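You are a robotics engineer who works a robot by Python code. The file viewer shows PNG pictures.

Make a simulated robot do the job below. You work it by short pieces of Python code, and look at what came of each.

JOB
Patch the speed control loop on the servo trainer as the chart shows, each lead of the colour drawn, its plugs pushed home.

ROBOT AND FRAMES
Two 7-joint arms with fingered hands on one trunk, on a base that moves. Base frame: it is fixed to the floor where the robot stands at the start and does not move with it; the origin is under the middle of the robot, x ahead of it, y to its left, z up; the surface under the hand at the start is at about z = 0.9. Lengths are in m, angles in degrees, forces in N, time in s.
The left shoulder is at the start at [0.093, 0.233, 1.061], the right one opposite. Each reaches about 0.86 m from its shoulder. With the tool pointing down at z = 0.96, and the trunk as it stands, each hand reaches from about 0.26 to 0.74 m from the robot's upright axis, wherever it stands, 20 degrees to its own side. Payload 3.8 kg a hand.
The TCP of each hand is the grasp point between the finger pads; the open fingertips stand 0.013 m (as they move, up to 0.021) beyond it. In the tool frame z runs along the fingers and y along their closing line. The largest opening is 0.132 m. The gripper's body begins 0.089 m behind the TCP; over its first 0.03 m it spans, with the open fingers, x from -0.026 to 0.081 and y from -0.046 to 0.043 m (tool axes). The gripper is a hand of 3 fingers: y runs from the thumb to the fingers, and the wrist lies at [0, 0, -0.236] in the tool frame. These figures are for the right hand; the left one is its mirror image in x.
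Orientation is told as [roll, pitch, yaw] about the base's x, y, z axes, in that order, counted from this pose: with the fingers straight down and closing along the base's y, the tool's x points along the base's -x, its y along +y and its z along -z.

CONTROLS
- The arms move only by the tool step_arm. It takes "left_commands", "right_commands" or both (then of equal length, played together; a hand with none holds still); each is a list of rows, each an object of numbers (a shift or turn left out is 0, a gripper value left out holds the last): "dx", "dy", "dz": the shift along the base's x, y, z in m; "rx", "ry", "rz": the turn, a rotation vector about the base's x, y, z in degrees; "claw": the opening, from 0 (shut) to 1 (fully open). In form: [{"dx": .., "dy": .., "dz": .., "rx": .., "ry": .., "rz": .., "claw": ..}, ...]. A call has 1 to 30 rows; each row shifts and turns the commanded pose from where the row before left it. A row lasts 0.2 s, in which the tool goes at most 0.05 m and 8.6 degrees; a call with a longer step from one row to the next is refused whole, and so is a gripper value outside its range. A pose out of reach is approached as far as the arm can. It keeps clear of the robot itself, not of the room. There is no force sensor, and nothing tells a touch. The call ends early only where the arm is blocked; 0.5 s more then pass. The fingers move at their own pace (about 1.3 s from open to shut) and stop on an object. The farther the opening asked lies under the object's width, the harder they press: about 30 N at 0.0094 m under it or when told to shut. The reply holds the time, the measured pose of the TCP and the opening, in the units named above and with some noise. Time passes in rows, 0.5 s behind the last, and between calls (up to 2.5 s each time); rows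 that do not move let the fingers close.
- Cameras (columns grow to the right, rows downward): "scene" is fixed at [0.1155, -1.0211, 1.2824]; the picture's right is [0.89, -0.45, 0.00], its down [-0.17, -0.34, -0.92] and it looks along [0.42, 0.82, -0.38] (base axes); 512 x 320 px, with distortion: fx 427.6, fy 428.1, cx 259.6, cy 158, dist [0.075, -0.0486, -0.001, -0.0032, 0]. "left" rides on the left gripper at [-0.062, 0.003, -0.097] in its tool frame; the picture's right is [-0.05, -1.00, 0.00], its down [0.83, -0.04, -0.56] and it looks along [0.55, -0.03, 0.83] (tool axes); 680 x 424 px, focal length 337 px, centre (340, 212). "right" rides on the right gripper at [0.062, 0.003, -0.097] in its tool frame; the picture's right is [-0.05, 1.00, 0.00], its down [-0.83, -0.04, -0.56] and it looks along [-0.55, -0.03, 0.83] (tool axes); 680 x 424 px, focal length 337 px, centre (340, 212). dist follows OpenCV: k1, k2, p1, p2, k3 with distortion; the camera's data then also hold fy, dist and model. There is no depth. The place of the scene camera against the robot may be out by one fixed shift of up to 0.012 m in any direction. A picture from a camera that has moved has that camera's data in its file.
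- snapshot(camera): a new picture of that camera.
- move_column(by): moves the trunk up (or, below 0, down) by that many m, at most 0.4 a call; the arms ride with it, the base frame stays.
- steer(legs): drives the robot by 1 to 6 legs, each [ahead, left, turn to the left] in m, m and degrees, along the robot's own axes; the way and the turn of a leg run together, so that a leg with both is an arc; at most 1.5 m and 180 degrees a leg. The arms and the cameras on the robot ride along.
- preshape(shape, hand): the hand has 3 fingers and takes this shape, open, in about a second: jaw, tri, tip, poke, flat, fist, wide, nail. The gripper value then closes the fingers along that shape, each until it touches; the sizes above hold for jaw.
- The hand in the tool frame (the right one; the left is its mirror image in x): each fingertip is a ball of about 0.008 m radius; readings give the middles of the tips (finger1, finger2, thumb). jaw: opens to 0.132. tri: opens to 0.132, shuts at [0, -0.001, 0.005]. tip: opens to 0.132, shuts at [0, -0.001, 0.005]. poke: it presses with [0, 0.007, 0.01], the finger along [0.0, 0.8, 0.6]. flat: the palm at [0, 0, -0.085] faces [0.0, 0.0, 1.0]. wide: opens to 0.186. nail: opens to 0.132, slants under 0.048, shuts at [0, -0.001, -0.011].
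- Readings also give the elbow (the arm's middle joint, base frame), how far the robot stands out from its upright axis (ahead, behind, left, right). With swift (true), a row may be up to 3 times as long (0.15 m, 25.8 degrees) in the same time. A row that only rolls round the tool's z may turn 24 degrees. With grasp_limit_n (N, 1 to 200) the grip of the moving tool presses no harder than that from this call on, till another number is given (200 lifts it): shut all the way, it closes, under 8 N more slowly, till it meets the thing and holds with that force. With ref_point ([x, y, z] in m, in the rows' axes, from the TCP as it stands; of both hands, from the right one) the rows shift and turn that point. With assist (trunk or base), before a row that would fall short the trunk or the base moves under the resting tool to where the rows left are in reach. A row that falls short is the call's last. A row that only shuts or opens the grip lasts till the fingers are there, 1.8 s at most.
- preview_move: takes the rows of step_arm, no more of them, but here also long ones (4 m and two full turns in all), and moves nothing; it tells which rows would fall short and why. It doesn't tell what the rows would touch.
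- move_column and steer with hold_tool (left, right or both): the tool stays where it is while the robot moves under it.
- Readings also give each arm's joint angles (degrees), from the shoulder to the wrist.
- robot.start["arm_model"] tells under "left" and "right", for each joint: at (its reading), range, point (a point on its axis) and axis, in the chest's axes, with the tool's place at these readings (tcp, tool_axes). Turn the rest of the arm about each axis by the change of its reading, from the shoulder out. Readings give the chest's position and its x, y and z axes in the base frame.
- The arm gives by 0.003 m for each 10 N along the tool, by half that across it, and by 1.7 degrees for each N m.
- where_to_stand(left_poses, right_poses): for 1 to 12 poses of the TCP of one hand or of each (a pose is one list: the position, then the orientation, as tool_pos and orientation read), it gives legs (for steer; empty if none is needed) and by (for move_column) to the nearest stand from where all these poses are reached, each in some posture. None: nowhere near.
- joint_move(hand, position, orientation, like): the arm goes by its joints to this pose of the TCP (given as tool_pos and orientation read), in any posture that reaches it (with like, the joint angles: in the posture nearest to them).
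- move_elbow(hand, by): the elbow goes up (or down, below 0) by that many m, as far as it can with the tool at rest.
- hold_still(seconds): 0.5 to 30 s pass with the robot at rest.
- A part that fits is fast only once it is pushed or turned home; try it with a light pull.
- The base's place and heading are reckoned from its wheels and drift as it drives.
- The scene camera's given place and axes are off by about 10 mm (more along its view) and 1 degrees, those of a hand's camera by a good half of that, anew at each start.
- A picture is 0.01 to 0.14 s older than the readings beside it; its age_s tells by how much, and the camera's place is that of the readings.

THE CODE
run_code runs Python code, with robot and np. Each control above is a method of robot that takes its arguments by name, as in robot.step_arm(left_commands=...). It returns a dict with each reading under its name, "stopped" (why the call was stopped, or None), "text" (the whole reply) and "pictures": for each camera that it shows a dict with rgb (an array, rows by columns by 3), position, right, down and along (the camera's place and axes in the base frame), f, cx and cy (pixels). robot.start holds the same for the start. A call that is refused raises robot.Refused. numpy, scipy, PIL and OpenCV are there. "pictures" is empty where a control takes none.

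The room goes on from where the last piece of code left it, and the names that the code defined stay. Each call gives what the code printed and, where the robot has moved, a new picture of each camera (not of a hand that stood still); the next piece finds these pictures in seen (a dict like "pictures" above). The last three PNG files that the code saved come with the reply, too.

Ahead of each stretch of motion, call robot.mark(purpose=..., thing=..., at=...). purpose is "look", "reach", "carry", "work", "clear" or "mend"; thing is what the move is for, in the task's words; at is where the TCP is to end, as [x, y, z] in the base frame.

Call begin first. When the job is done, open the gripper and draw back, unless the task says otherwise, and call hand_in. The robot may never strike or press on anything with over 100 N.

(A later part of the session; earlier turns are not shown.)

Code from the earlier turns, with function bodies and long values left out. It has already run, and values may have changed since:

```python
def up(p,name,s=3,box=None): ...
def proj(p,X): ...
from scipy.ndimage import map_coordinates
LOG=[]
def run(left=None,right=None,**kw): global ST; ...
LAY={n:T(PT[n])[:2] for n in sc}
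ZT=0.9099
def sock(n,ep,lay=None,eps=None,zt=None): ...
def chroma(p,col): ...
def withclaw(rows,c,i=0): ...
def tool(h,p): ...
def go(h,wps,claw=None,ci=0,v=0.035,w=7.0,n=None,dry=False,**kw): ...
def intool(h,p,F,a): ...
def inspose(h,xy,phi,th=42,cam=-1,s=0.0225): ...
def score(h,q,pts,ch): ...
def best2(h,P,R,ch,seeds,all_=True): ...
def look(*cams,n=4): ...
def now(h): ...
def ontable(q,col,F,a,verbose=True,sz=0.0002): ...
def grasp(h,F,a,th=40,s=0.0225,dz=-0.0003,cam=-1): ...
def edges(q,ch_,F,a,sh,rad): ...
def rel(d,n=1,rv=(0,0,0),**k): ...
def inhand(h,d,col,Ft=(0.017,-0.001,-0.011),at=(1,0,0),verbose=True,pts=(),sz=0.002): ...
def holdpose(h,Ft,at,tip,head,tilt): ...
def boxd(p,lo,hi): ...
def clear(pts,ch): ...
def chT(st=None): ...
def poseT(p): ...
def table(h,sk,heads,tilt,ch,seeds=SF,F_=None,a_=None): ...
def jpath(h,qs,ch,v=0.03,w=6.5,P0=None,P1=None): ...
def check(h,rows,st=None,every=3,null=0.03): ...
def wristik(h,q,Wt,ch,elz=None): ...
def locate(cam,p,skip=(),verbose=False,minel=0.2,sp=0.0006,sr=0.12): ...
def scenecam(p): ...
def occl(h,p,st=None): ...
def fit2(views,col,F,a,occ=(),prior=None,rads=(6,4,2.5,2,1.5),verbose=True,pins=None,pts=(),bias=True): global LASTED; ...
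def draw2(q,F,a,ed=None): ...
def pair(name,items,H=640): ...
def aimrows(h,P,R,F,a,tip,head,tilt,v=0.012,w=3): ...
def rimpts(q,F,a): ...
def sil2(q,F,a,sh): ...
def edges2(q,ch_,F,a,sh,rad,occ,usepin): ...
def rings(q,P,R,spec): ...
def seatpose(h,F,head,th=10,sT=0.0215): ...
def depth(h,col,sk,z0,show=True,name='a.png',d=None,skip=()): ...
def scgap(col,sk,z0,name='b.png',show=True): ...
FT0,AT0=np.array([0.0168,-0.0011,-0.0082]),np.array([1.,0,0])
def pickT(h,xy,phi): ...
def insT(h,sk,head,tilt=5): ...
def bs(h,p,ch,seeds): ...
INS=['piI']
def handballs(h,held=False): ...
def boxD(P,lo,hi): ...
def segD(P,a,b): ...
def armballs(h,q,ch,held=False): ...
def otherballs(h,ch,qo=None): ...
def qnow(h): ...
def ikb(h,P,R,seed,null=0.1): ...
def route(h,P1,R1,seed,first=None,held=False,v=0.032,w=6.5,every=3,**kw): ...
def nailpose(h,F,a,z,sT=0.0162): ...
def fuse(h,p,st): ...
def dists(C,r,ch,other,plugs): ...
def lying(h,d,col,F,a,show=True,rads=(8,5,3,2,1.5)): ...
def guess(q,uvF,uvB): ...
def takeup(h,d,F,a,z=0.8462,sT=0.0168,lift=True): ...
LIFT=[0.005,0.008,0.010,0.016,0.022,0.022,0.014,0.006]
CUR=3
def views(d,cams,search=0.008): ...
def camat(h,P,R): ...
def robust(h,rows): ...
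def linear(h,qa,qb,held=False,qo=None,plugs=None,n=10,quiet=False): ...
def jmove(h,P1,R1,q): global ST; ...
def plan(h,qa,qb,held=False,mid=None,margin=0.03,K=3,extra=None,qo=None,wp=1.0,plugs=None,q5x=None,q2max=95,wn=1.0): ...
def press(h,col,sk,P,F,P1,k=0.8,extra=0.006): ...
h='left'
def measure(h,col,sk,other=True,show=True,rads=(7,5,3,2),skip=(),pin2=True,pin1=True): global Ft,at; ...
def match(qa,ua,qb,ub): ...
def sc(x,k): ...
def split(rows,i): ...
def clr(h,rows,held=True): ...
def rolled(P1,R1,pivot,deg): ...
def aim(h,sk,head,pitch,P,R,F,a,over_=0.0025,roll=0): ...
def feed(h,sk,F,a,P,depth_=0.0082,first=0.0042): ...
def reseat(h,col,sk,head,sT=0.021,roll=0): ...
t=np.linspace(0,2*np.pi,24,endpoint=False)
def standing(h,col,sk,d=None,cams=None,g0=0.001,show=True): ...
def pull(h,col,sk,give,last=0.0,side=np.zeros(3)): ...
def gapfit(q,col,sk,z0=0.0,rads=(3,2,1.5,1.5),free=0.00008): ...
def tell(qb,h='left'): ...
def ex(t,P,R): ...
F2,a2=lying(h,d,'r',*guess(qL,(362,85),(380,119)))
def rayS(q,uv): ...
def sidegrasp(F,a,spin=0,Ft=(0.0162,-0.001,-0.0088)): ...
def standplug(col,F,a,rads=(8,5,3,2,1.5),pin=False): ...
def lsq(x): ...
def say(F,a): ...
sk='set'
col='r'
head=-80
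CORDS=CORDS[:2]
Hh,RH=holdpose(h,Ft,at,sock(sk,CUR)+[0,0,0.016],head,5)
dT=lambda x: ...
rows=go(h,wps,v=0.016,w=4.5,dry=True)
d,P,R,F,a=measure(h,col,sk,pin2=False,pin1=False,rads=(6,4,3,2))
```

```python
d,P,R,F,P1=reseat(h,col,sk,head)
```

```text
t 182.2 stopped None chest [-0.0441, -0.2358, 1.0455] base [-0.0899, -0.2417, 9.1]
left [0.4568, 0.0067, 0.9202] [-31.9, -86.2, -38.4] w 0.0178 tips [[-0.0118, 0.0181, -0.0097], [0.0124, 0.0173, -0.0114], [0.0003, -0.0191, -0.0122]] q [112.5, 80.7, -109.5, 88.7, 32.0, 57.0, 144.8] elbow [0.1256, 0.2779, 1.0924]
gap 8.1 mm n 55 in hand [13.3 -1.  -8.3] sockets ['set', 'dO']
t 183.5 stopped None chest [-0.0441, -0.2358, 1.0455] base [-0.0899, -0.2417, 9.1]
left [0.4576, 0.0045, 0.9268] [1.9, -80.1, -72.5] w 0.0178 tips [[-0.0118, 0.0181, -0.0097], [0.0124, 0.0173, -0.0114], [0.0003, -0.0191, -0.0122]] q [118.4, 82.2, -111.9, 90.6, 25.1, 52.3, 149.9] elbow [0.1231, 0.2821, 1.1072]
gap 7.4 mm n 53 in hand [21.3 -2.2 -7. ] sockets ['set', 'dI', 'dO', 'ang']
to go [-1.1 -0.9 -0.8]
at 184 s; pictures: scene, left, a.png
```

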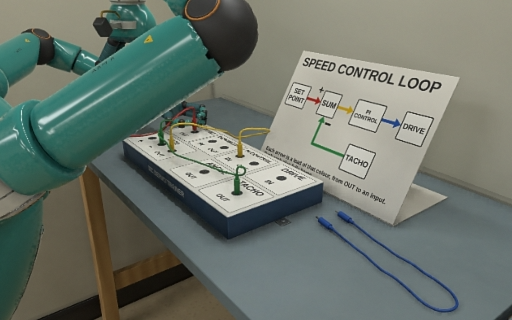

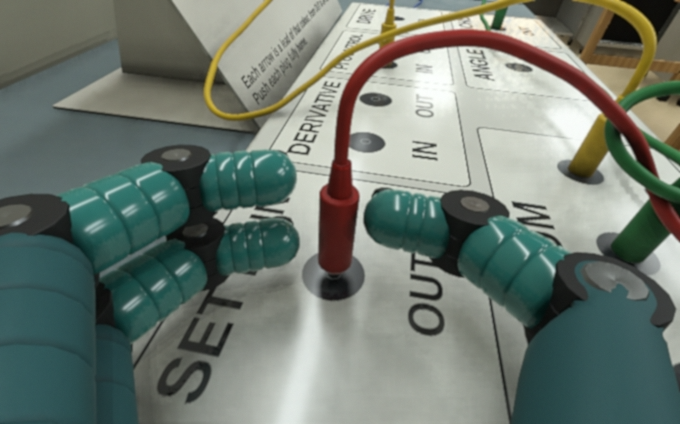

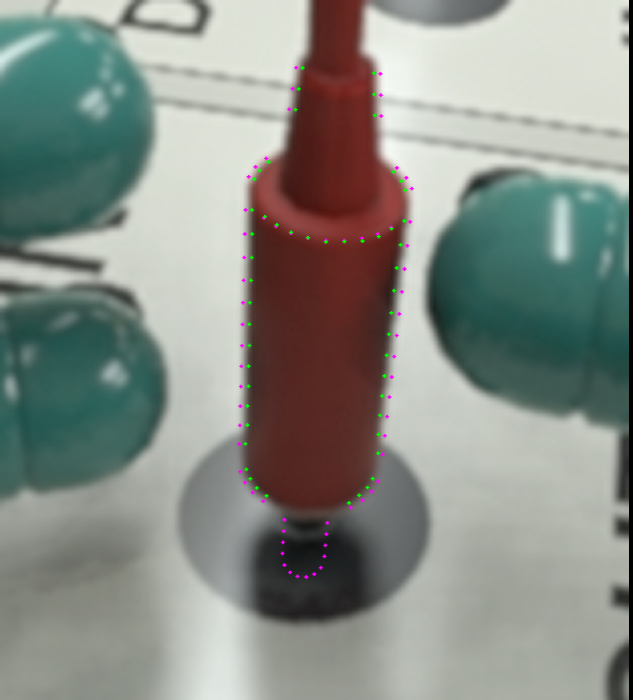

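```python
def press(h,col,sk,P,F,P1,k=0.8,extra=0.006,back=0.0015):
    global SIDE
    g=F[2]-ZT
    run(**{h:rel((P1-P)*k)+[{'claw':0.0}]},grasp_limit_n=25)
    Pz,Rz_=now(h);z0=Pz[2];L=g+extra;f=np.r_[Rz_[:2,2],0];SIDE=f/np.linalg.norm(f)*back
    run(**{h:rel(np.array([0,0,-L])-SIDE,int(np.ceil(L/0.0022)))})
    d,P,R,F=depth(h,col,sk,0.001,skip=INS);give=L-(z0-P[2]);print('give %.1f mm'%(give*1000));return d,P,R,F,give
d,P,R,F,give=press(h,col,sk,P,F,P1)
```

```text
t 184.8 stopped None chest [-0.0441, -0.2358, 1.0455] base [-0.0899, -0.2417, 9.1]
left [0.4565, 0.0037, 0.9268] [2.1, -80.1, -72.6] w 0.0067 tips [[-0.0128, 0.0086, -0.0113], [0.0124, 0.0111, -0.0112], [-0.0006, -0.0118, -0.0133]] q [118.4, 82.4, -111.8, 91.1, 25.1, 52.0, 149.7] elbow [0.1204, 0.2829, 1.1089]
t 186.5 stopped None chest [-0.0446, -0.2361, 1.0456] base [-0.0899, -0.2417, 9.1]
left [0.4564, 0.0063, 0.92] [4.3, -80.4, -74.9] w 0.0054 tips [[-0.0128, 0.0086, -0.0113], [0.012, 0.0104, -0.0109], [0.0009, -0.0115, -0.013]] q [116.9, 81.9, -111.4, 90.4, 25.6, 52.5, 148.2] elbow [0.1231, 0.2794, 1.1049]
gap 1.4 mm n 20 in hand [20.  -0.5 -6.4] sockets ['dI', 'dO', 'ang']
give 7.0 mm
at 187 s; pictures: scene, left, a.png
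```

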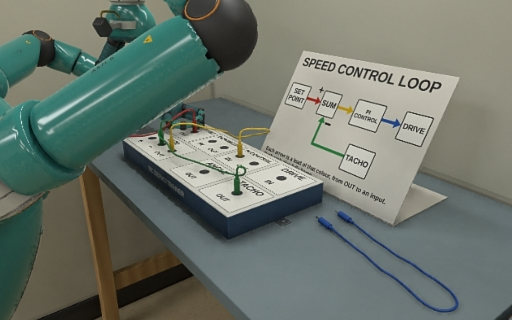

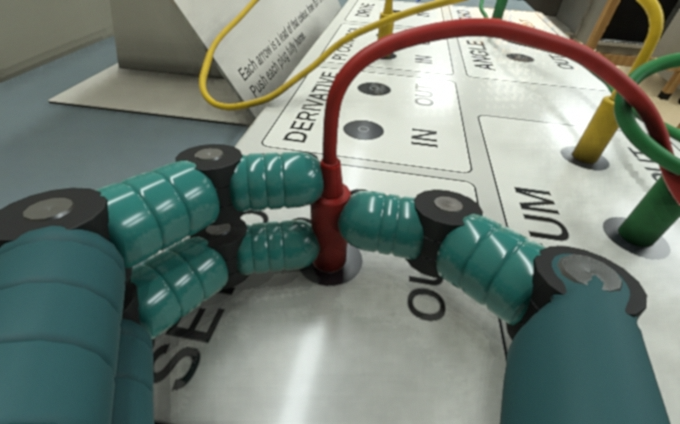

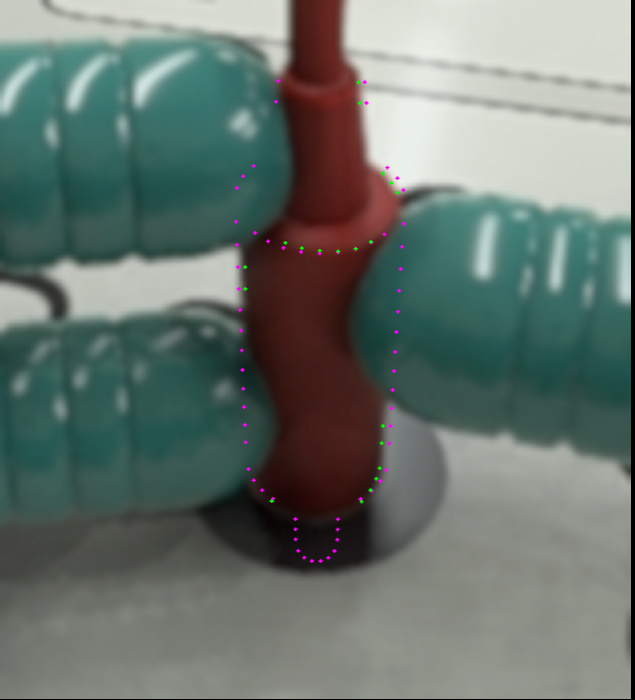

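```python
z0=now(h)[0][2]
run(left=rel([0,0,-0.002],2))
F,a=standing(h,col,sk);d,P,R,F=depth(h,col,sk,0.001,skip=INS,name='b.png');z1=now(h)[0][2];print('moved %.1f'%((z0-z1)*1000));give+=0.002-(z0-z1)
```

```text
t 187.0 stopped None chest [-0.0451, -0.2363, 1.0461] base [-0.0899, -0.2417, 9.1]
left [0.4564, 0.0063, 0.9198] [4.8, -80.5, -75.5] w 0.0054 tips [[-0.0128, 0.0086, -0.0113], [0.012, 0.0104, -0.0109], [0.0009, -0.0115, -0.013]] q [116.8, 81.9, -111.3, 90.3, 25.7, 52.6, 148.0] elbow [0.1215, 0.2806, 1.1009]
F [0.4539 0.0144 0.9012] a [-0.0158  0.0242 -0.9996] n [21, 23] cost 10.8 sd [0.1  0.22 0.26 0.21 0.26] bias [-1.58  0.04]
gap 0.7 lean [-0.9  1.4] foot off [0.1 0. ]
gap 1.3 mm n 20 in hand [19.9 -0.5 -6.6] sockets ['dI', 'dO', 'ang']
moved 0.2
at 187 s; pictures: scene, a.png, b.png
```

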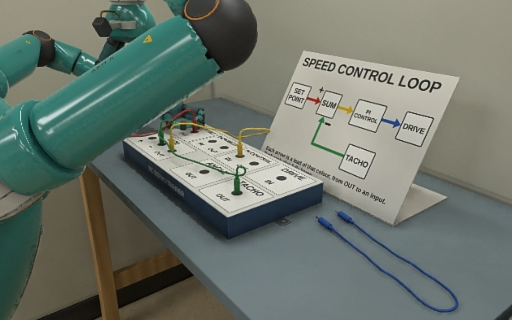

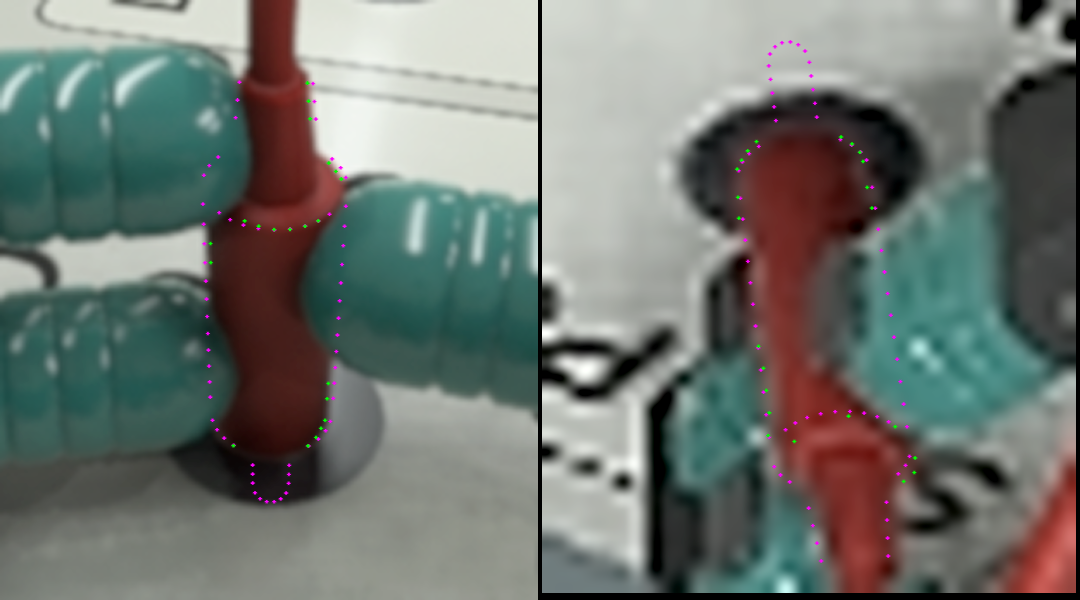

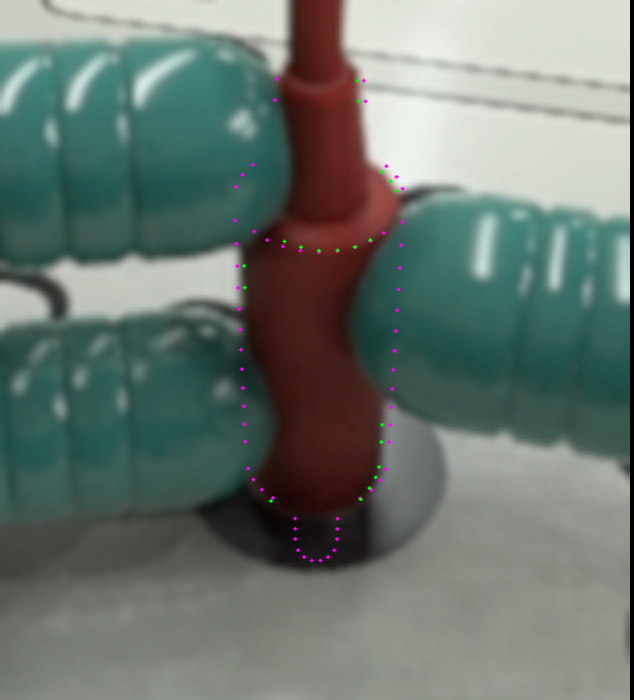

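```python
d,P,R,F=pull(h,col,sk,give,side=SIDE)
F,a=standing(h,col,sk,g0=0)
```

```text
t 188.0 stopped None chest [-0.0442, -0.2353, 1.0459] base [-0.0899, -0.2417, 9.1]
left [0.4573, 0.0069, 0.9206] [1.9, -80.0, -72.4] w 0.0052 tips [[-0.012, 0.0106, -0.0108], [0.0124, 0.0109, -0.0096], [0.0005, -0.0125, -0.0123]] q [117.5, 82.3, -111.5, 90.8, 25.0, 52.1, 149.3] elbow [0.1208, 0.2776, 1.1057]
gap 0.1 mm n 25 in hand [22.3 -0.6 -5.8] sockets ['set', 'dI', 'dO', 'ang']
t 189.3 stopped None chest [-0.0445, -0.2356, 1.046] base [-0.0899, -0.2417, 9.1]
left [0.4568, 0.0049, 0.9241] [2.2, -80.2, -72.7] w 0.0244 tips [[-0.0122, 0.0214, -0.0115], [0.0123, 0.0202, -0.0116], [0.0004, -0.0219, -0.0125]] q [117.6, 82.3, -111.3, 90.9, 25.1, 52.0, 149.4] elbow [0.1217, 0.2827, 1.1078]
gap 0.4 mm n 53 in hand [24.8 -0.  -6.6] sockets ['set', 'dI', 'dO']
F [0.4537 0.0145 0.9014] a [-0.0216  0.0597 -0.998 ] n [53, 45] cost 19.0 sd [0.08 0.2  0.14 0.17 0.16] bias [-1.62  0.05]
gap 1.0 lean [-1.2  3.4] foot off [-0.   0.1]
at 189 s; pictures: scene, left, b.png, a.png
```

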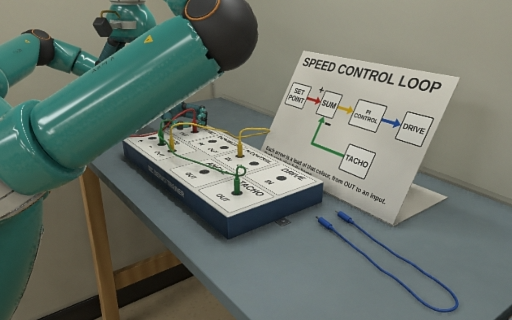

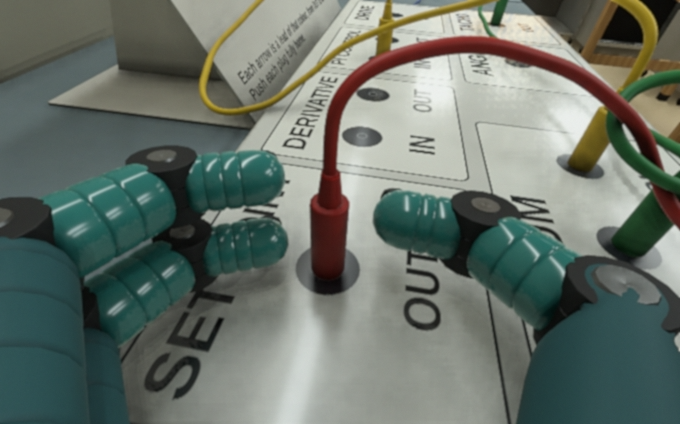

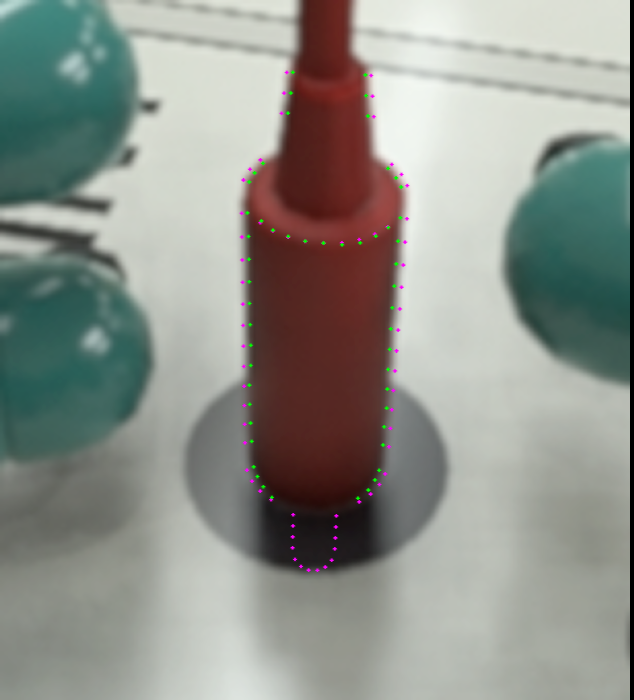

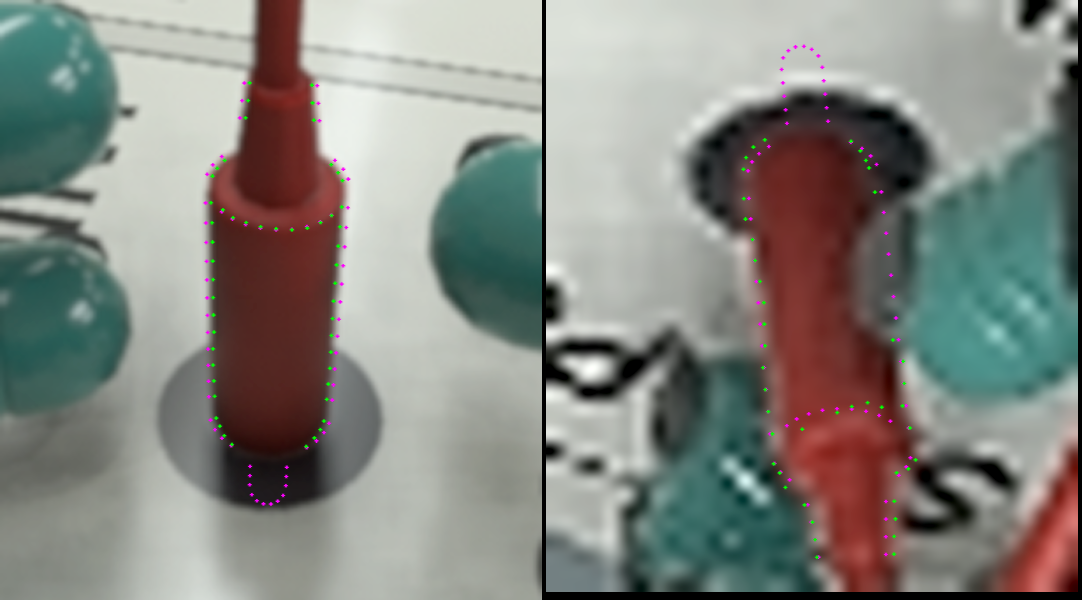

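```python
def lastview(sk,hh='left'):
    for dd in LOG[::-1]:
        if hh in dd and 'st' in dd:
            Pp,Rp=tool(hh,dd[hh]);tips=np.array(dd['st'][hh+'_fingertips'])
            if np.linalg.norm(Pp-sock(sk,CUR)-[0,0,.022])<0.02 and abs(tips[0,1]-tips[2,1])>0.038: return dd
def profile(q,col,sk):
    """chroma along the near side of the plug, as a function of height over the socket"""
    X=sock(sk,CUR);n=q['position']-X;n[2]=0;n/=np.linalg.norm(n);s=np.cross([0,0,1],n);z=np.arange(-0.004,0.034,0.0001);c=chroma(q,col);g=q['rgb'].astype(float).max(2);out=[];og=[]
    for t in np.radians([-20,-10,0,10,20]):
        U=proj(q,X+(n*np.cos(t)+s*np.sin(t))*0.006+np.outer(z,[0,0,1]));out.append(map_coordinates(c,U.T[::-1],order=1));og.append(map_coordinates(g,U.T[::-1],order=1))
    v=np.mean(out,0);gv=np.mean(og,0);lo,hi=v[:10].mean(),v[70:90].mean();i=np.argmax(v>(lo+hi)/2)
    dg=np.convolve(np.gradient(gv),np.ones(9)/9,'same');j=290+np.argmax(dg[290:360]);return z[i]*1000,z[j]*1000
items=[]
for c_,s_ in(('y','piI'),('y','sumO'),('g','sum-'),('g','tac'),('r','set')):
    dd=lastview(s_)
    if dd is None: print(s_,'none');continue
    q,o=locate('left',dd['left'],skip=[k for k in LAY if k!=s_ and k in INS],sp=0.002);print(s_,s_ in o,'foot %.2f shoulder %.2f'%profile(q,c_,s_))
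    X=sock(s_,CUR);items.append((q,X+[0,0,.003],[(proj(q,X+np.c_[np.cos(t),np.sin(t),0*t]*r_),(0,255,255)) for r_ in(0.006,0.0109)],0.013*337/np.linalg.norm(X-q['position'])))
pair('a.png',items,300)
```

```text
no socket in left
piI False foot -1.50 shoulder 31.70
sumO True foot 1.10 shoulder 30.90
sum- True foot 0.80 shoulder 30.50
tac True foot 0.60 shoulder 29.80
set True foot 1.20 shoulder 31.00
at 189 s; pictures: a.png
```

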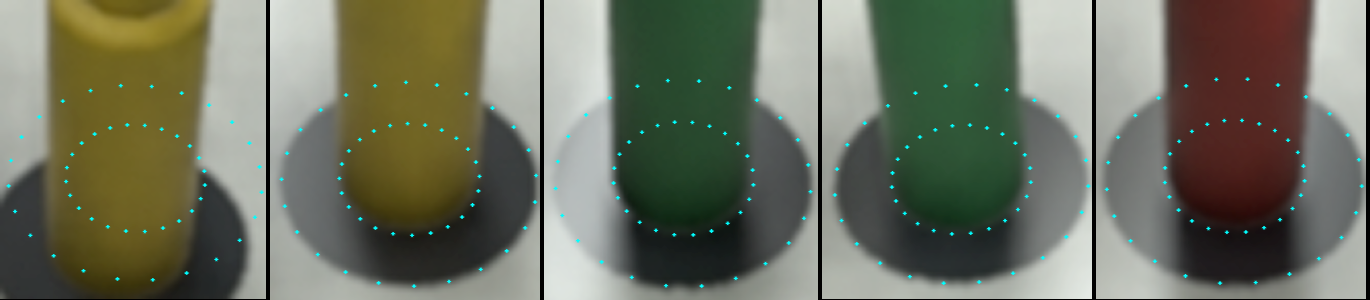

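```python
INS.append('set')
CORDS=CORDS[:2]+[np.array([[0.448,-0.053,0.94],[0.43,-0.06,0.975],[0.39,-0.068,0.965],[0.35,-0.07,0.935]])]
P,R=now(h);first=(P-R[:,2]*0.04+[0,0,0.012],R)
Hh,RH=nailpose(h,F2,a2,0.935)
rows=route(h,Hh,RH,[126,56,-107,52,-63,80,128],first=first,every=30,extra=lambda t,P,R:[max(0,0.935+0.025*np.sin(np.pi*t)-P[2])/0.01],v=0.03,w=7.5)
robust(h,rows);clr(h,rows,False)
```

```text
clearance cm {'wall': 14.1, 'table': 8.5, 'trainer': 3.7, 'chart': 21.9, 'trunk': 26.0, 'plugs': 3.6, 'other': 26.0} end [ 140   52 -125   45  -48   85  122] cost 2
1 [ 118   83 -112   91   24   53  150] tcp [ 0.45 -0.05  0.93] el [0.16 0.27 1.11] wr [0.41 0.18 0.97] e0.000 m21 [0.15, 0.12, 0.31]
19 [ 139   53 -121   45  -50   86  123] tcp [0.54 0.07 0.94] el [0.25 0.12 1.17] wr [0.54 0.07 1.17] e0.000 m25 [0.3, 0.22, 0.26]
19 rows; every row is in reach
   variant ends [ 140   52 -125   45  -47   85  122] elbow [0.25 0.11 1.18]
   variant ends [ 137   54 -115   45  -55   88  124] elbow [0.25 0.12 1.17]
   variant ends [ 141   52 -128   45  -44   84  121] elbow [0.25 0.11 1.18]
   variant ends [ 137   54 -116   45  -55   88  124] elbow [0.25 0.12 1.17]
[ 118   83 -112   91   24   53  150] [ 0.45 -0.05  0.93] el [0.16 0.27 1.11] {'wall': 14.8, 'table': 5.8, 'trainer': 0.9, 'chart': 18.8, 'trunk': 30.4, 'plugs': 0.2, 'other': 31.5}
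[ 119   86 -112   90   23   56  152] [ 0.45 -0.03  0.94] el [0.15 0.27 1.11] {'wall': 14.1, 'table': 6.7, 'trainer': 1.8, 'chart': 20.9, 'trunk': 30.6, 'plugs': 1.5, 'other': 32.2}
[ 121   88 -113   88   19   60  152] [ 0.44 -0.01  0.95] el [0.14 0.28 1.12] {'wall': 13.5, 'table': 8.0, 'trainer': 3.0, 'chart': 23.3, 'trunk': 30.8, 'plugs': 3.6, 'other': 33.5}
[ 122   87 -113   85   15   61  150] [ 0.45 -0.    0.95] el [0.14 0.28 1.12] {'wall': 13.7, 'table': 8.6, 'trainer': 3.7, 'chart': 23.6, 'trunk': 30.7, 'plugs': 4.1, 'other': 33.5}
[ 123   86 -112   83   11   63  147] [ 0.45 -0.    0.95] el [0.15 0.27 1.12] {'wall': 14.2, 'table': 8.6, 'trainer': 4.2, 'chart': 23.5, 'trunk': 30.6, 'plugs': 4.2, 'other': 33.2}
[ 124   85 -112   80    8   64  144] [0.46 0.   0.96] el [0.15 0.27 1.13] {'wall': 14.6, 'table': 8.5, 'trainer': 4.3, 'chart': 23.5, 'trunk': 30.4, 'plugs': 4.5, 'other': 32.9}
[ 126   84 -112   78    3   66  141] [0.46 0.01 0.96] el [0.16 0.26 1.13] {'wall': 15.0, 'table': 8.5, 'trainer': 4.6, 'chart': 23.9, 'trunk': 30.3, 'plugs': 5.0, 'other': 32.6}
[ 128   83 -112   75   -2   68  139] [0.46 0.02 0.96] el [0.16 0.26 1.14] {'wall': 15.5, 'table': 8.7, 'trainer': 5.0, 'chart': 24.4, 'trunk': 30.2, 'plugs': 5.7, 'other': 32.4}
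[ 130   82 -112   72   -7   70  137] [0.47 0.02 0.96] el [0.16 0.25 1.14] {'wall': 16.1, 'table': 8.8, 'trainer': 5.4, 'chart': 24.7, 'trunk': 30.0, 'plugs': 6.3, 'other': 32.0}
[ 132   80 -113   70  -11   72  134] [0.47 0.03 0.96] el [0.17 0.25 1.15] {'wall': 17.0, 'table': 9.0, 'trainer': 5.7, 'chart': 24.7, 'trunk': 29.7, 'plugs': 6.6, 'other': 31.5}
[ 134   78 -113   67  -16   74  132] [0.48 0.03 0.96] el [0.18 0.24 1.16] {'wall': 18.0, 'table': 9.2, 'trainer': 6.1, 'chart': 24.3, 'trunk': 29.4, 'plugs': 7.0, 'other': 30.9}
[ 136   76 -114   65  -21   76  130] [0.49 0.04 0.96] el [0.19 0.22 1.16] {'wall': 19.1, 'table': 9.6, 'trainer': 6.5, 'chart': 23.9, 'trunk': 29.0, 'plugs': 7.4, 'other': 30.3}
[ 138   73 -115   62  -26   78  129] [0.49 0.04 0.96] el [0.2  0.21 1.17] {'wall': 20.4, 'table': 9.9, 'trainer': 6.9, 'chart': 23.5, 'trunk': 28.5, 'plugs': 7.9, 'other': 29.6}
[ 139   69 -117   59  -30   80  127] [0.5  0.05 0.96] el [0.2  0.2  1.18] {'wall': 22.0, 'table': 9.9, 'trainer': 7.2, 'chart': 23.0, 'trunk': 28.0, 'plugs': 8.5, 'other': 28.7}
[ 140   66 -119   56  -35   81  126] [0.51 0.05 0.95] el [0.21 0.18 1.18] {'wall': 23.7, 'table': 9.7, 'trainer': 6.8, 'chart': 22.6, 'trunk': 27.3, 'plugs': 9.3, 'other': 27.8}
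[ 141   62 -120   53  -39   83  124] [0.52 0.06 0.95] el [0.23 0.16 1.18] {'wall': 25.7, 'table': 9.4, 'trainer': 6.4, 'chart': 22.1, 'trunk': 26.6, 'plugs': 9.6, 'other': 26.7}
[ 141   57 -123   49  -43   84  123] [0.53 0.07 0.94] el [0.24 0.14 1.18] {'wall': 27.8, 'table': 9.0, 'trainer': 6.1, 'chart': 21.7, 'trunk': 25.7, 'plugs': 9.8, 'other': 25.5}
[ 140   54 -124   46  -46   85  122] [0.54 0.07 0.94] el [0.24 0.12 1.18] {'wall': 29.5, 'table': 8.7, 'trainer': 6.1, 'chart': 21.4, 'trunk': 25.0, 'plugs': 10.2, 'other': 24.6}
[ 140   52 -125   45  -47   85  122] [0.54 0.07 0.94] el [0.25 0.11 1.18] {'wall': 30.4, 'table': 8.6, 'trainer': 6.1, 'chart': 21.3, 'trunk': 24.7, 'plugs': 10.1, 'other': 24.2}
at 189 s; pictures: scene
```

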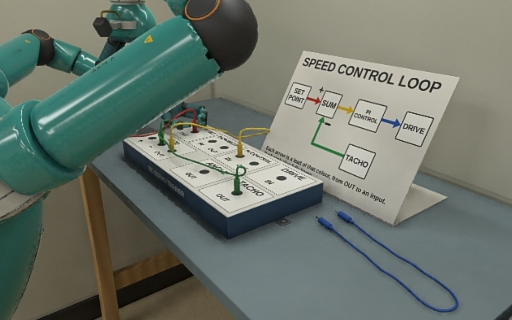

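```python
robot.mark(purpose='reach',thing='red lead, second plug',at=Hh.tolist())
run(left=withclaw(rows,0.16,6),grasp_limit_n=200)
d=look(h,'right');up(d[h],'b.png',2);up(d['right'],'c.png',5,(360,230,600,400))
F,a=lying(h,d,'r',F2,a2,rads=(14,8,5,3,2,1.5))
```

```text
t 193.5 stopped None chest [-0.0445, -0.2357, 1.0461] base [-0.0899, -0.2417, 9.1]
left [0.5264, 0.1546, 0.9357] [0.1, 0.1, -150.0] w 0.0209 tips [[-0.0124, 0.0179, -0.011], [0.0115, 0.0185, -0.0106], [0.0, -0.0188, -0.0118]] q [140.8, 52.6, -125.7, 45.9, -46.9, 84.5, 122.3] elbow [0.2266, 0.1458, 1.1826]
plug F [0.54   0.1644 0.8572] az 29.5 n 48 in tool [16.6 -2.9 78.3] [1.    0.007 0.001]
at 194 s; pictures: scene, left, b.png, c.png, a.png
```

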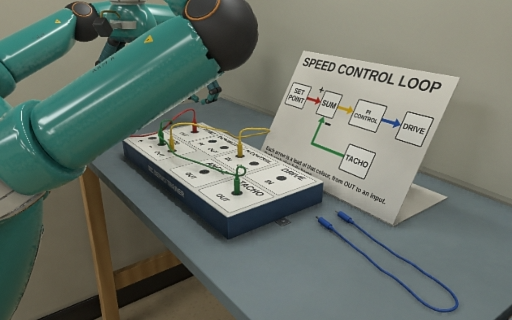

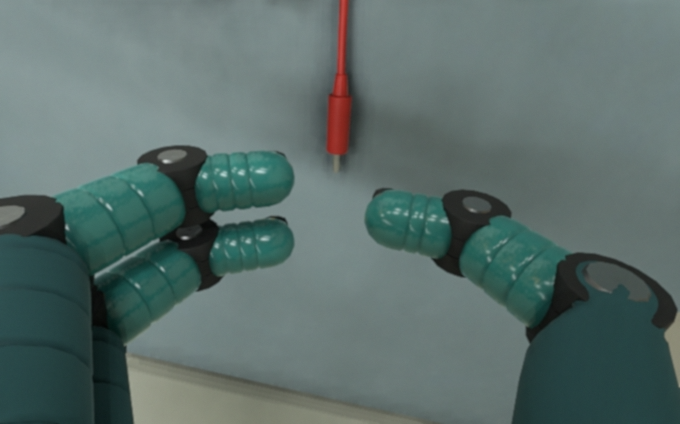

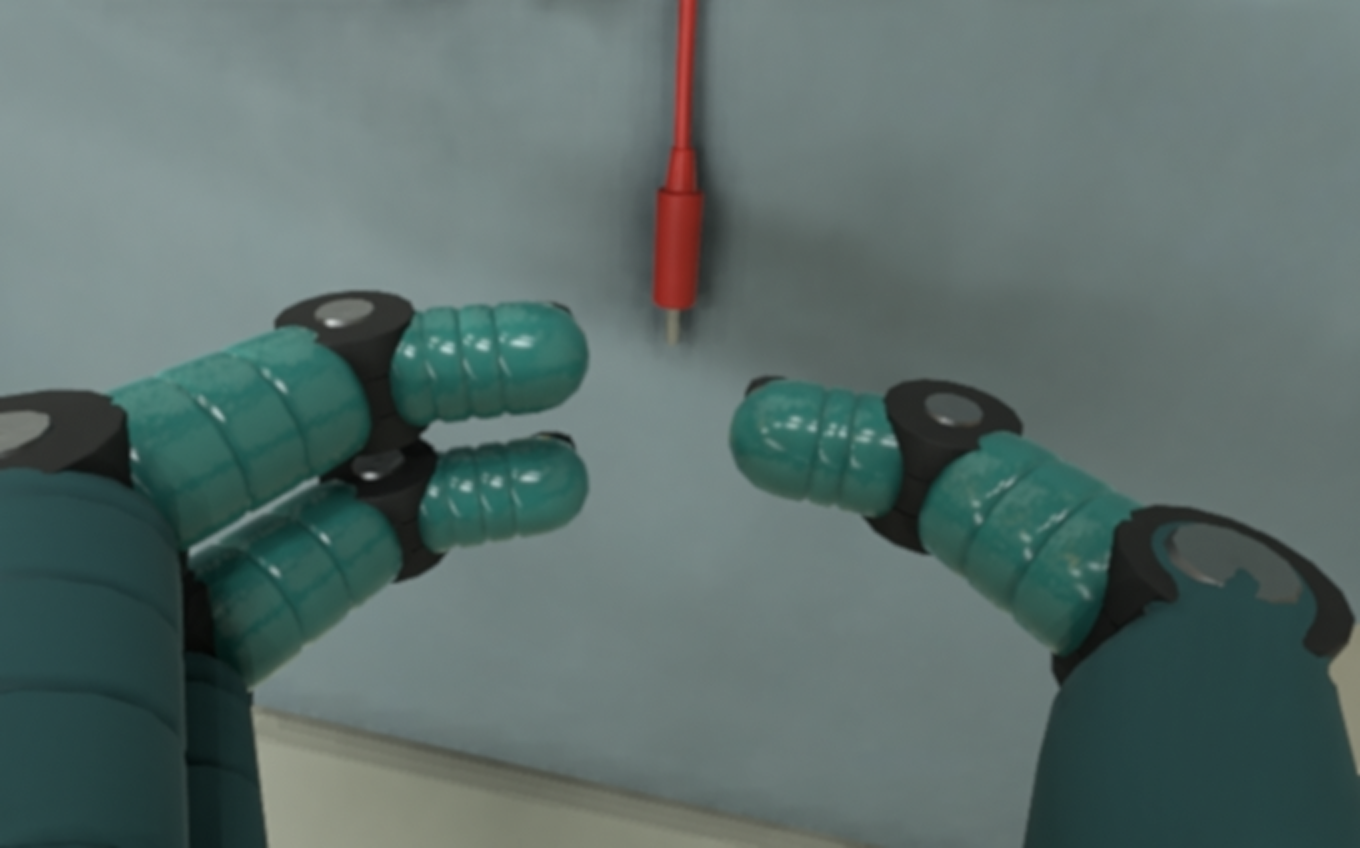

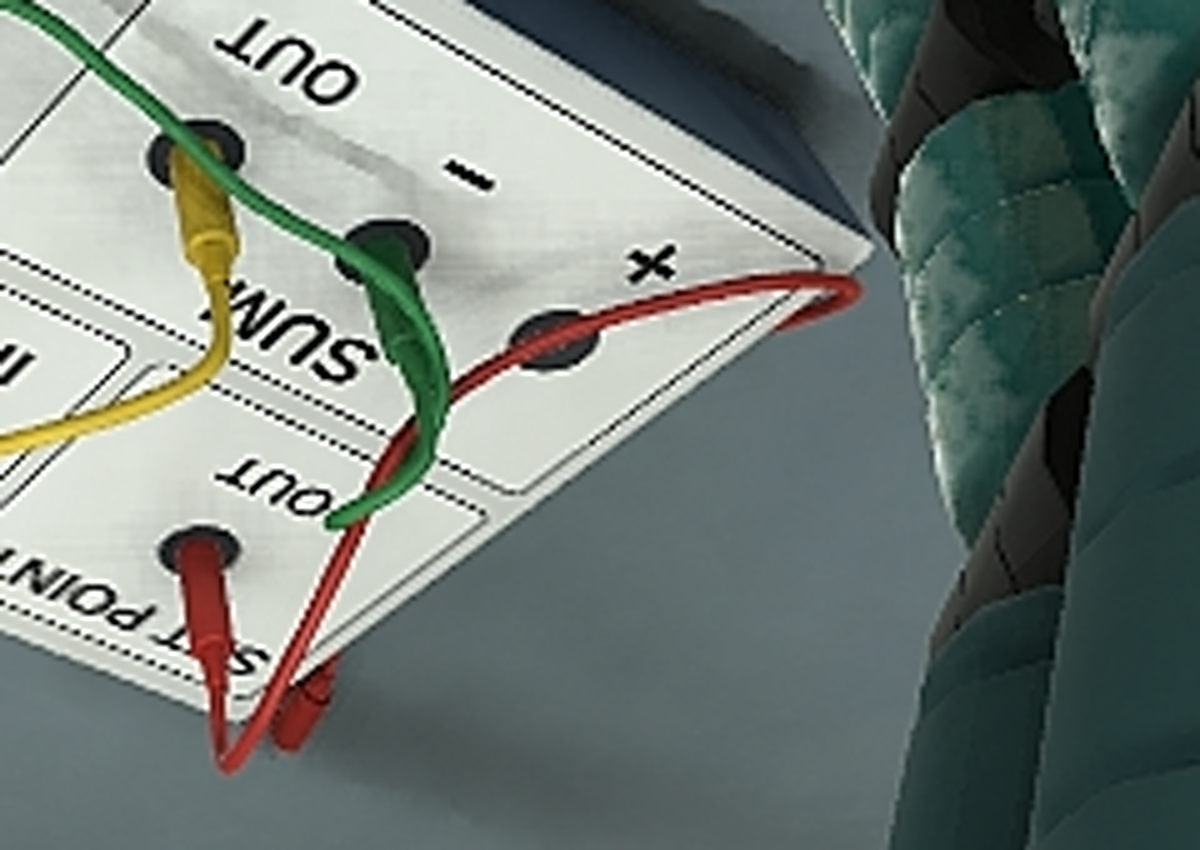

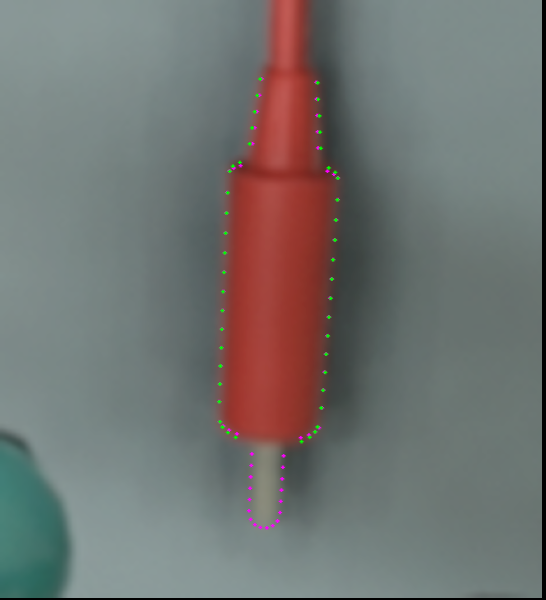

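```python
G,RG=nailpose(h,F,a,0.8585)
go(h,[(G+[0,0,.02],RG),(G,RG)],v=0.014)
d=look(h);F,a=lying(h,d,'r',F,a,rads=(5,3,2,1.5))
```

```text
t 195.5 stopped None chest [-0.0445, -0.2356, 1.0461] base [-0.0899, -0.2417, 9.1]
left [0.5258, 0.1548, 0.8573] [0.2, 0.0, -150.4] w 0.0209 tips [[-0.0124, 0.0179, -0.011], [0.0115, 0.0185, -0.0106], [0.0, -0.0188, -0.0118]] q [134.9, 53.6, -125.5, 51.9, -48.4, 75.1, 124.1] elbow [0.2322, 0.1568, 1.1511]
  off target mm [-0.  -0.6 -1.1] deg [-0.14 -0.09  0.08]
plug F [0.5397 0.1636 0.8572] az 29.7 n 46 in tool [15.9 -0.9  0.2] [ 1.    -0.002  0.   ]
at 195 s; pictures: scene, left, a.png
```

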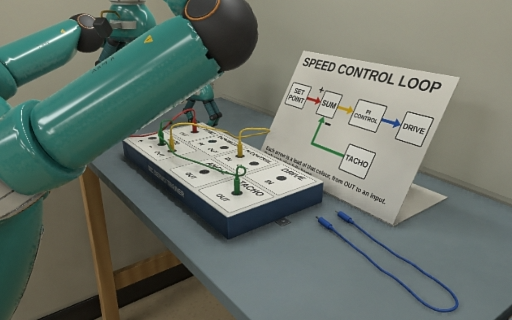

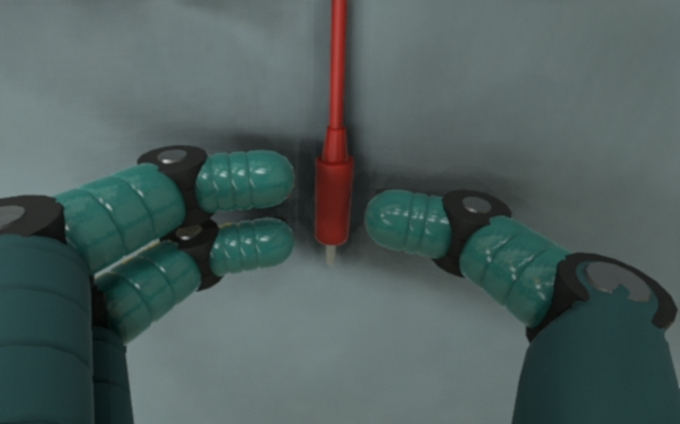

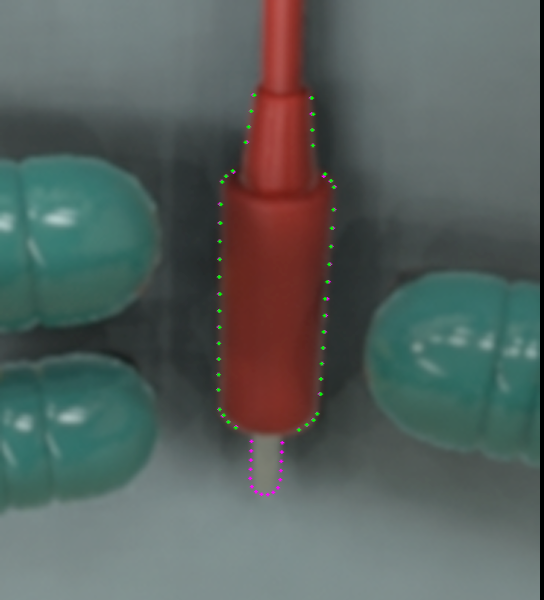

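```python
d1=takeup(h,d,F,a,sT=0.0162)
```

```text
t 196.3 stopped None chest [-0.0446, -0.2357, 1.0461] base [-0.0899, -0.2417, 9.1]
left [0.5265, 0.1547, 0.8474] [-0.3, -0.2, -150.5] w 0.0209 tips [[-0.0124, 0.0179, -0.011], [0.0115, 0.0185, -0.0106], [0.0, -0.0188, -0.0118]] q [133.7, 53.0, -125.5, 51.5, -48.5, 74.6, 124.1] elbow [0.2326, 0.1549, 1.1473]
t 197.7 stopped None chest [-0.0446, -0.2356, 1.0461] base [-0.0899, -0.2417, 9.1]
left [0.5264, 0.1547, 0.8473] [-0.3, -0.2, -150.4] w 0.009 tips [[-0.0123, 0.0121, -0.0113], [0.0112, 0.0109, -0.011], [-0.0006, -0.0132, -0.0134]] q [133.7, 53.0, -125.5, 51.5, -48.6, 74.6, 124.1] elbow [0.2326, 0.1549, 1.1473]
at 198 s; pictures: scene, left, b.png
```

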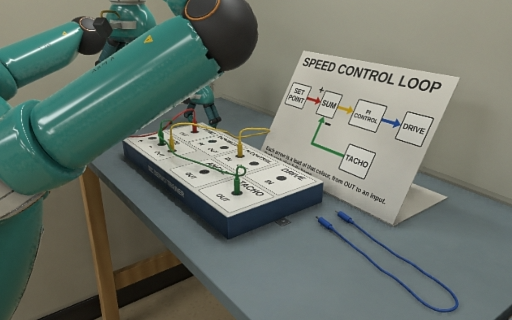

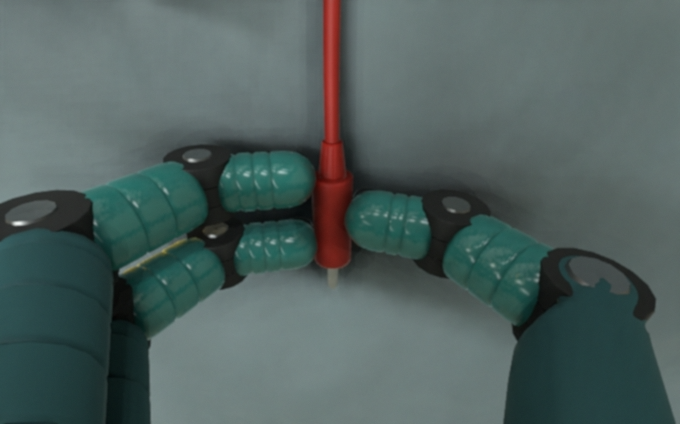

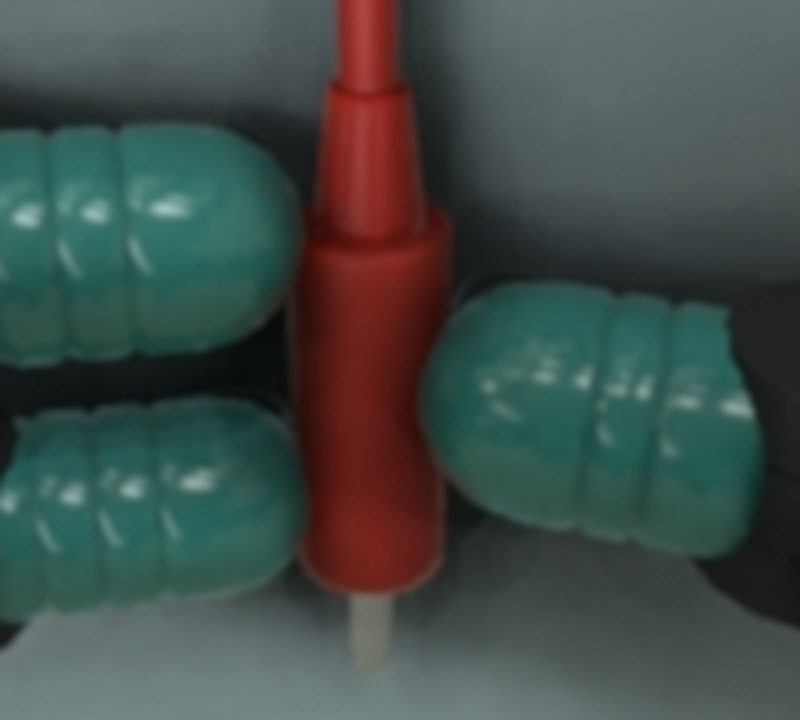

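```python
sk='sum+';head=-88
Ft,at=FT0-[0.0004,0,0],AT0.copy()
Hh,RH=holdpose(h,Ft,at,sock(sk,CUR)+[0,0,0.020],head,5)
robot.mark(purpose='carry',thing='red plug to SUM +',at=Hh.tolist())
run(left=[{'dz':z} for z in LIFT])
d=look(h);up(d[h],'b.png',4,(240,120,440,300))
rows=route(h,Hh,RH,[117,93,-116,105,22,61,142],held=True,v=0.024,w=6,every=30,extra=lambda t,P,R:[max(0,0.948+0.025*np.sin(np.pi*t)-P[2])/0.01,max(0,min(0.06,-0.042+0.3*(1-t))-P[1])/0.008])
robust(h,rows);clr(h,rows)
```

```text
t 199.8 stopped None chest [-0.0444, -0.2356, 1.0461] base [-0.0899, -0.2417, 9.1]
left [0.5273, 0.1552, 0.9494] [-0.3, -0.2, -150.5] w 0.008 tips [[-0.0123, 0.0121, -0.0113], [0.0112, 0.0109, -0.011], [-0.0006, -0.0132, -0.0134]] q [140.7, 52.0, -123.5, 42.7, -48.3, 87.9, 121.0] elbow [0.2292, 0.143, 1.181]
  clearance cm {'wall': 11.6, 'table': 8.8, 'trainer': 3.9, 'chart': 22.9, 'trunk': 25.9, 'plugs': 5.9, 'other': 25.8} end [ 121   97 -116  108   21   59  146] cost 3
1 [ 140   53 -122   43  -48   88  122] tcp [0.54 0.07 0.95] el [0.25 0.11 1.18] wr [0.54 0.08 1.19] e0.000 m24 [0.3, 0.22, 0.26]
21 [ 117   97 -111  108   20   58  148] tcp [ 0.34 -0.04  0.95] el [0.09 0.31 1.12] wr [0.33 0.19 0.97] e0.000 m24 [0.11, 0.12, 0.32]
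21 rows; every row is in reach
   variant ends [ 121   97 -116  108   21   59  147] elbow [0.09 0.3  1.12]
   variant ends [ 112   98 -105  108   19   58  149] elbow [0.09 0.31 1.11]
   variant ends [ 123   97 -119  108   22   59  146] elbow [0.1  0.3  1.12]
   variant ends [ 112   98 -105  108   19   58  149] elbow [0.09 0.31 1.11]
[ 141   53 -123   43  -47   88  121] [0.54 0.07 0.95] el [0.25 0.11 1.18] {'wall': 30.1, 'table': 10.1, 'trainer': 7.2, 'chart': 21.8, 'trunk': 24.8, 'plugs': 10.6, 'other': 24.3}
[ 140   55 -122   44  -45   89  123] [0.53 0.07 0.95] el [0.24 0.12 1.18] {'wall': 29.0, 'table': 10.2, 'trainer': 7.3, 'chart': 22.2, 'trunk': 25.2, 'plugs': 10.5, 'other': 24.9}
[ 140   58 -120   46  -42   89  124] [0.52 0.07 0.96] el [0.24 0.14 1.18] {'wall': 27.5, 'table': 10.3, 'trainer': 7.5, 'chart': 22.8, 'trunk': 25.8, 'plugs': 10.4, 'other': 25.7}
[ 139   61 -119   47  -38   90  125] [0.51 0.07 0.96] el [0.23 0.15 1.18] {'wall': 26.1, 'table': 10.6, 'trainer': 7.9, 'chart': 23.5, 'trunk': 26.4, 'plugs': 10.5, 'other': 26.5}
[ 139   64 -118   49  -35   90  127] [0.5  0.07 0.96] el [0.22 0.17 1.18] {'wall': 24.6, 'table': 10.8, 'trainer': 8.4, 'chart': 24.3, 'trunk': 27.0, 'plugs': 10.5, 'other': 27.3}
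[ 138   67 -116   51  -31   90  128] [0.49 0.07 0.97] el [0.21 0.18 1.17] {'wall': 23.1, 'table': 11.0, 'trainer': 8.9, 'chart': 25.1, 'trunk': 27.6, 'plugs': 10.3, 'other': 28.1}
[ 137   70 -115   53  -28   90  130] [0.48 0.07 0.97] el [0.21 0.2  1.17] {'wall': 21.6, 'table': 11.1, 'trainer': 9.2, 'chart': 26.0, 'trunk': 28.1, 'plugs': 10.2, 'other': 28.9}
[ 136   73 -114   55  -24   89  131] [0.47 0.07 0.97] el [0.2  0.21 1.16] {'wall': 20.1, 'table': 11.2, 'trainer': 9.4, 'chart': 27.0, 'trunk': 28.6, 'plugs': 10.2, 'other': 29.7}
[ 134   76 -114   58  -20   89  132] [0.46 0.07 0.97] el [0.18 0.23 1.16] {'wall': 18.7, 'table': 11.1, 'trainer': 9.6, 'chart': 27.9, 'trunk': 29.1, 'plugs': 10.3, 'other': 30.5}
[ 133   80 -113   62  -16   88  134] [0.45 0.07 0.97] el [0.17 0.24 1.15] {'wall': 17.3, 'table': 10.9, 'trainer': 9.6, 'chart': 28.9, 'trunk': 29.6, 'plugs': 10.4, 'other': 31.3}
[ 132   83 -112   66  -12   86  135] [0.44 0.07 0.98] el [0.16 0.26 1.15] {'wall': 15.9, 'table': 10.8, 'trainer': 9.7, 'chart': 29.7, 'trunk': 30.1, 'plugs': 10.5, 'other': 32.2}
[ 131   86 -112   70   -8   84  136] [0.42 0.06 0.98] el [0.14 0.27 1.14] {'wall': 14.7, 'table': 10.8, 'trainer': 9.4, 'chart': 30.3, 'trunk': 30.4, 'plugs': 10.4, 'other': 33.0}
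[ 129   89 -112   76   -4   82  138] [0.41 0.06 0.98] el [0.13 0.28 1.14] {'wall': 13.6, 'table': 10.7, 'trainer': 8.7, 'chart': 30.5, 'trunk': 30.8, 'plugs': 10.2, 'other': 33.7}
[ 128   92 -112   81    0   79  139] [0.4  0.04 0.98] el [0.12 0.29 1.14] {'wall': 12.9, 'table': 10.6, 'trainer': 7.7, 'chart': 30.3, 'trunk': 31.0, 'plugs': 9.5, 'other': 34.2}
[ 127   93 -113   86    4   76  140] [0.38 0.03 0.98] el [0.11 0.29 1.13] {'wall': 12.3, 'table': 10.3, 'trainer': 6.5, 'chart': 29.7, 'trunk': 31.1, 'plugs': 8.6, 'other': 34.2}
[ 126   95 -113   91    7   72  142] [0.37 0.02 0.98] el [0.11 0.3  1.13] {'wall': 11.9, 'table': 9.8, 'trainer': 5.3, 'chart': 29.0, 'trunk': 30.5, 'plugs': 7.7, 'other': 32.5}
[ 124   96 -114   95   11   69  143] [0.36 0.   0.97] el [0.1  0.3  1.13] {'wall': 11.6, 'table': 9.2, 'trainer': 4.2, 'chart': 28.3, 'trunk': 28.7, 'plugs': 6.4, 'other': 30.9}
[ 123   96 -114   99   14   65  144] [ 0.36 -0.01  0.96] el [0.1  0.3  1.13] {'wall': 11.4, 'table': 8.5, 'trainer': 3.5, 'chart': 27.5, 'trunk': 26.9, 'plugs': 4.8, 'other': 29.4}
[ 122   96 -115  104   18   62  145] [ 0.35 -0.03  0.96] el [0.1  0.3  1.12] {'wall': 11.3, 'table': 7.8, 'trainer': 2.8, 'chart': 26.9, 'trunk': 25.3, 'plugs': 3.5, 'other': 28.0}
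[ 121   97 -116  107   20   60  146] [ 0.34 -0.04  0.95] el [0.09 0.3  1.12] {'wall': 11.2, 'table': 7.3, 'trainer': 2.3, 'chart': 26.5, 'trunk': 24.2, 'plugs': 2.9, 'other': 27.1}
[ 121   97 -116  108   21   59  147] [ 0.34 -0.04  0.95] el [0.09 0.3  1.12] {'wall': 11.1, 'table': 7.0, 'trainer': 2.1, 'chart': 26.3, 'trunk': 23.7, 'plugs': 2.5, 'other': 26.6}
at 200 s; pictures: scene, left, b.png
```

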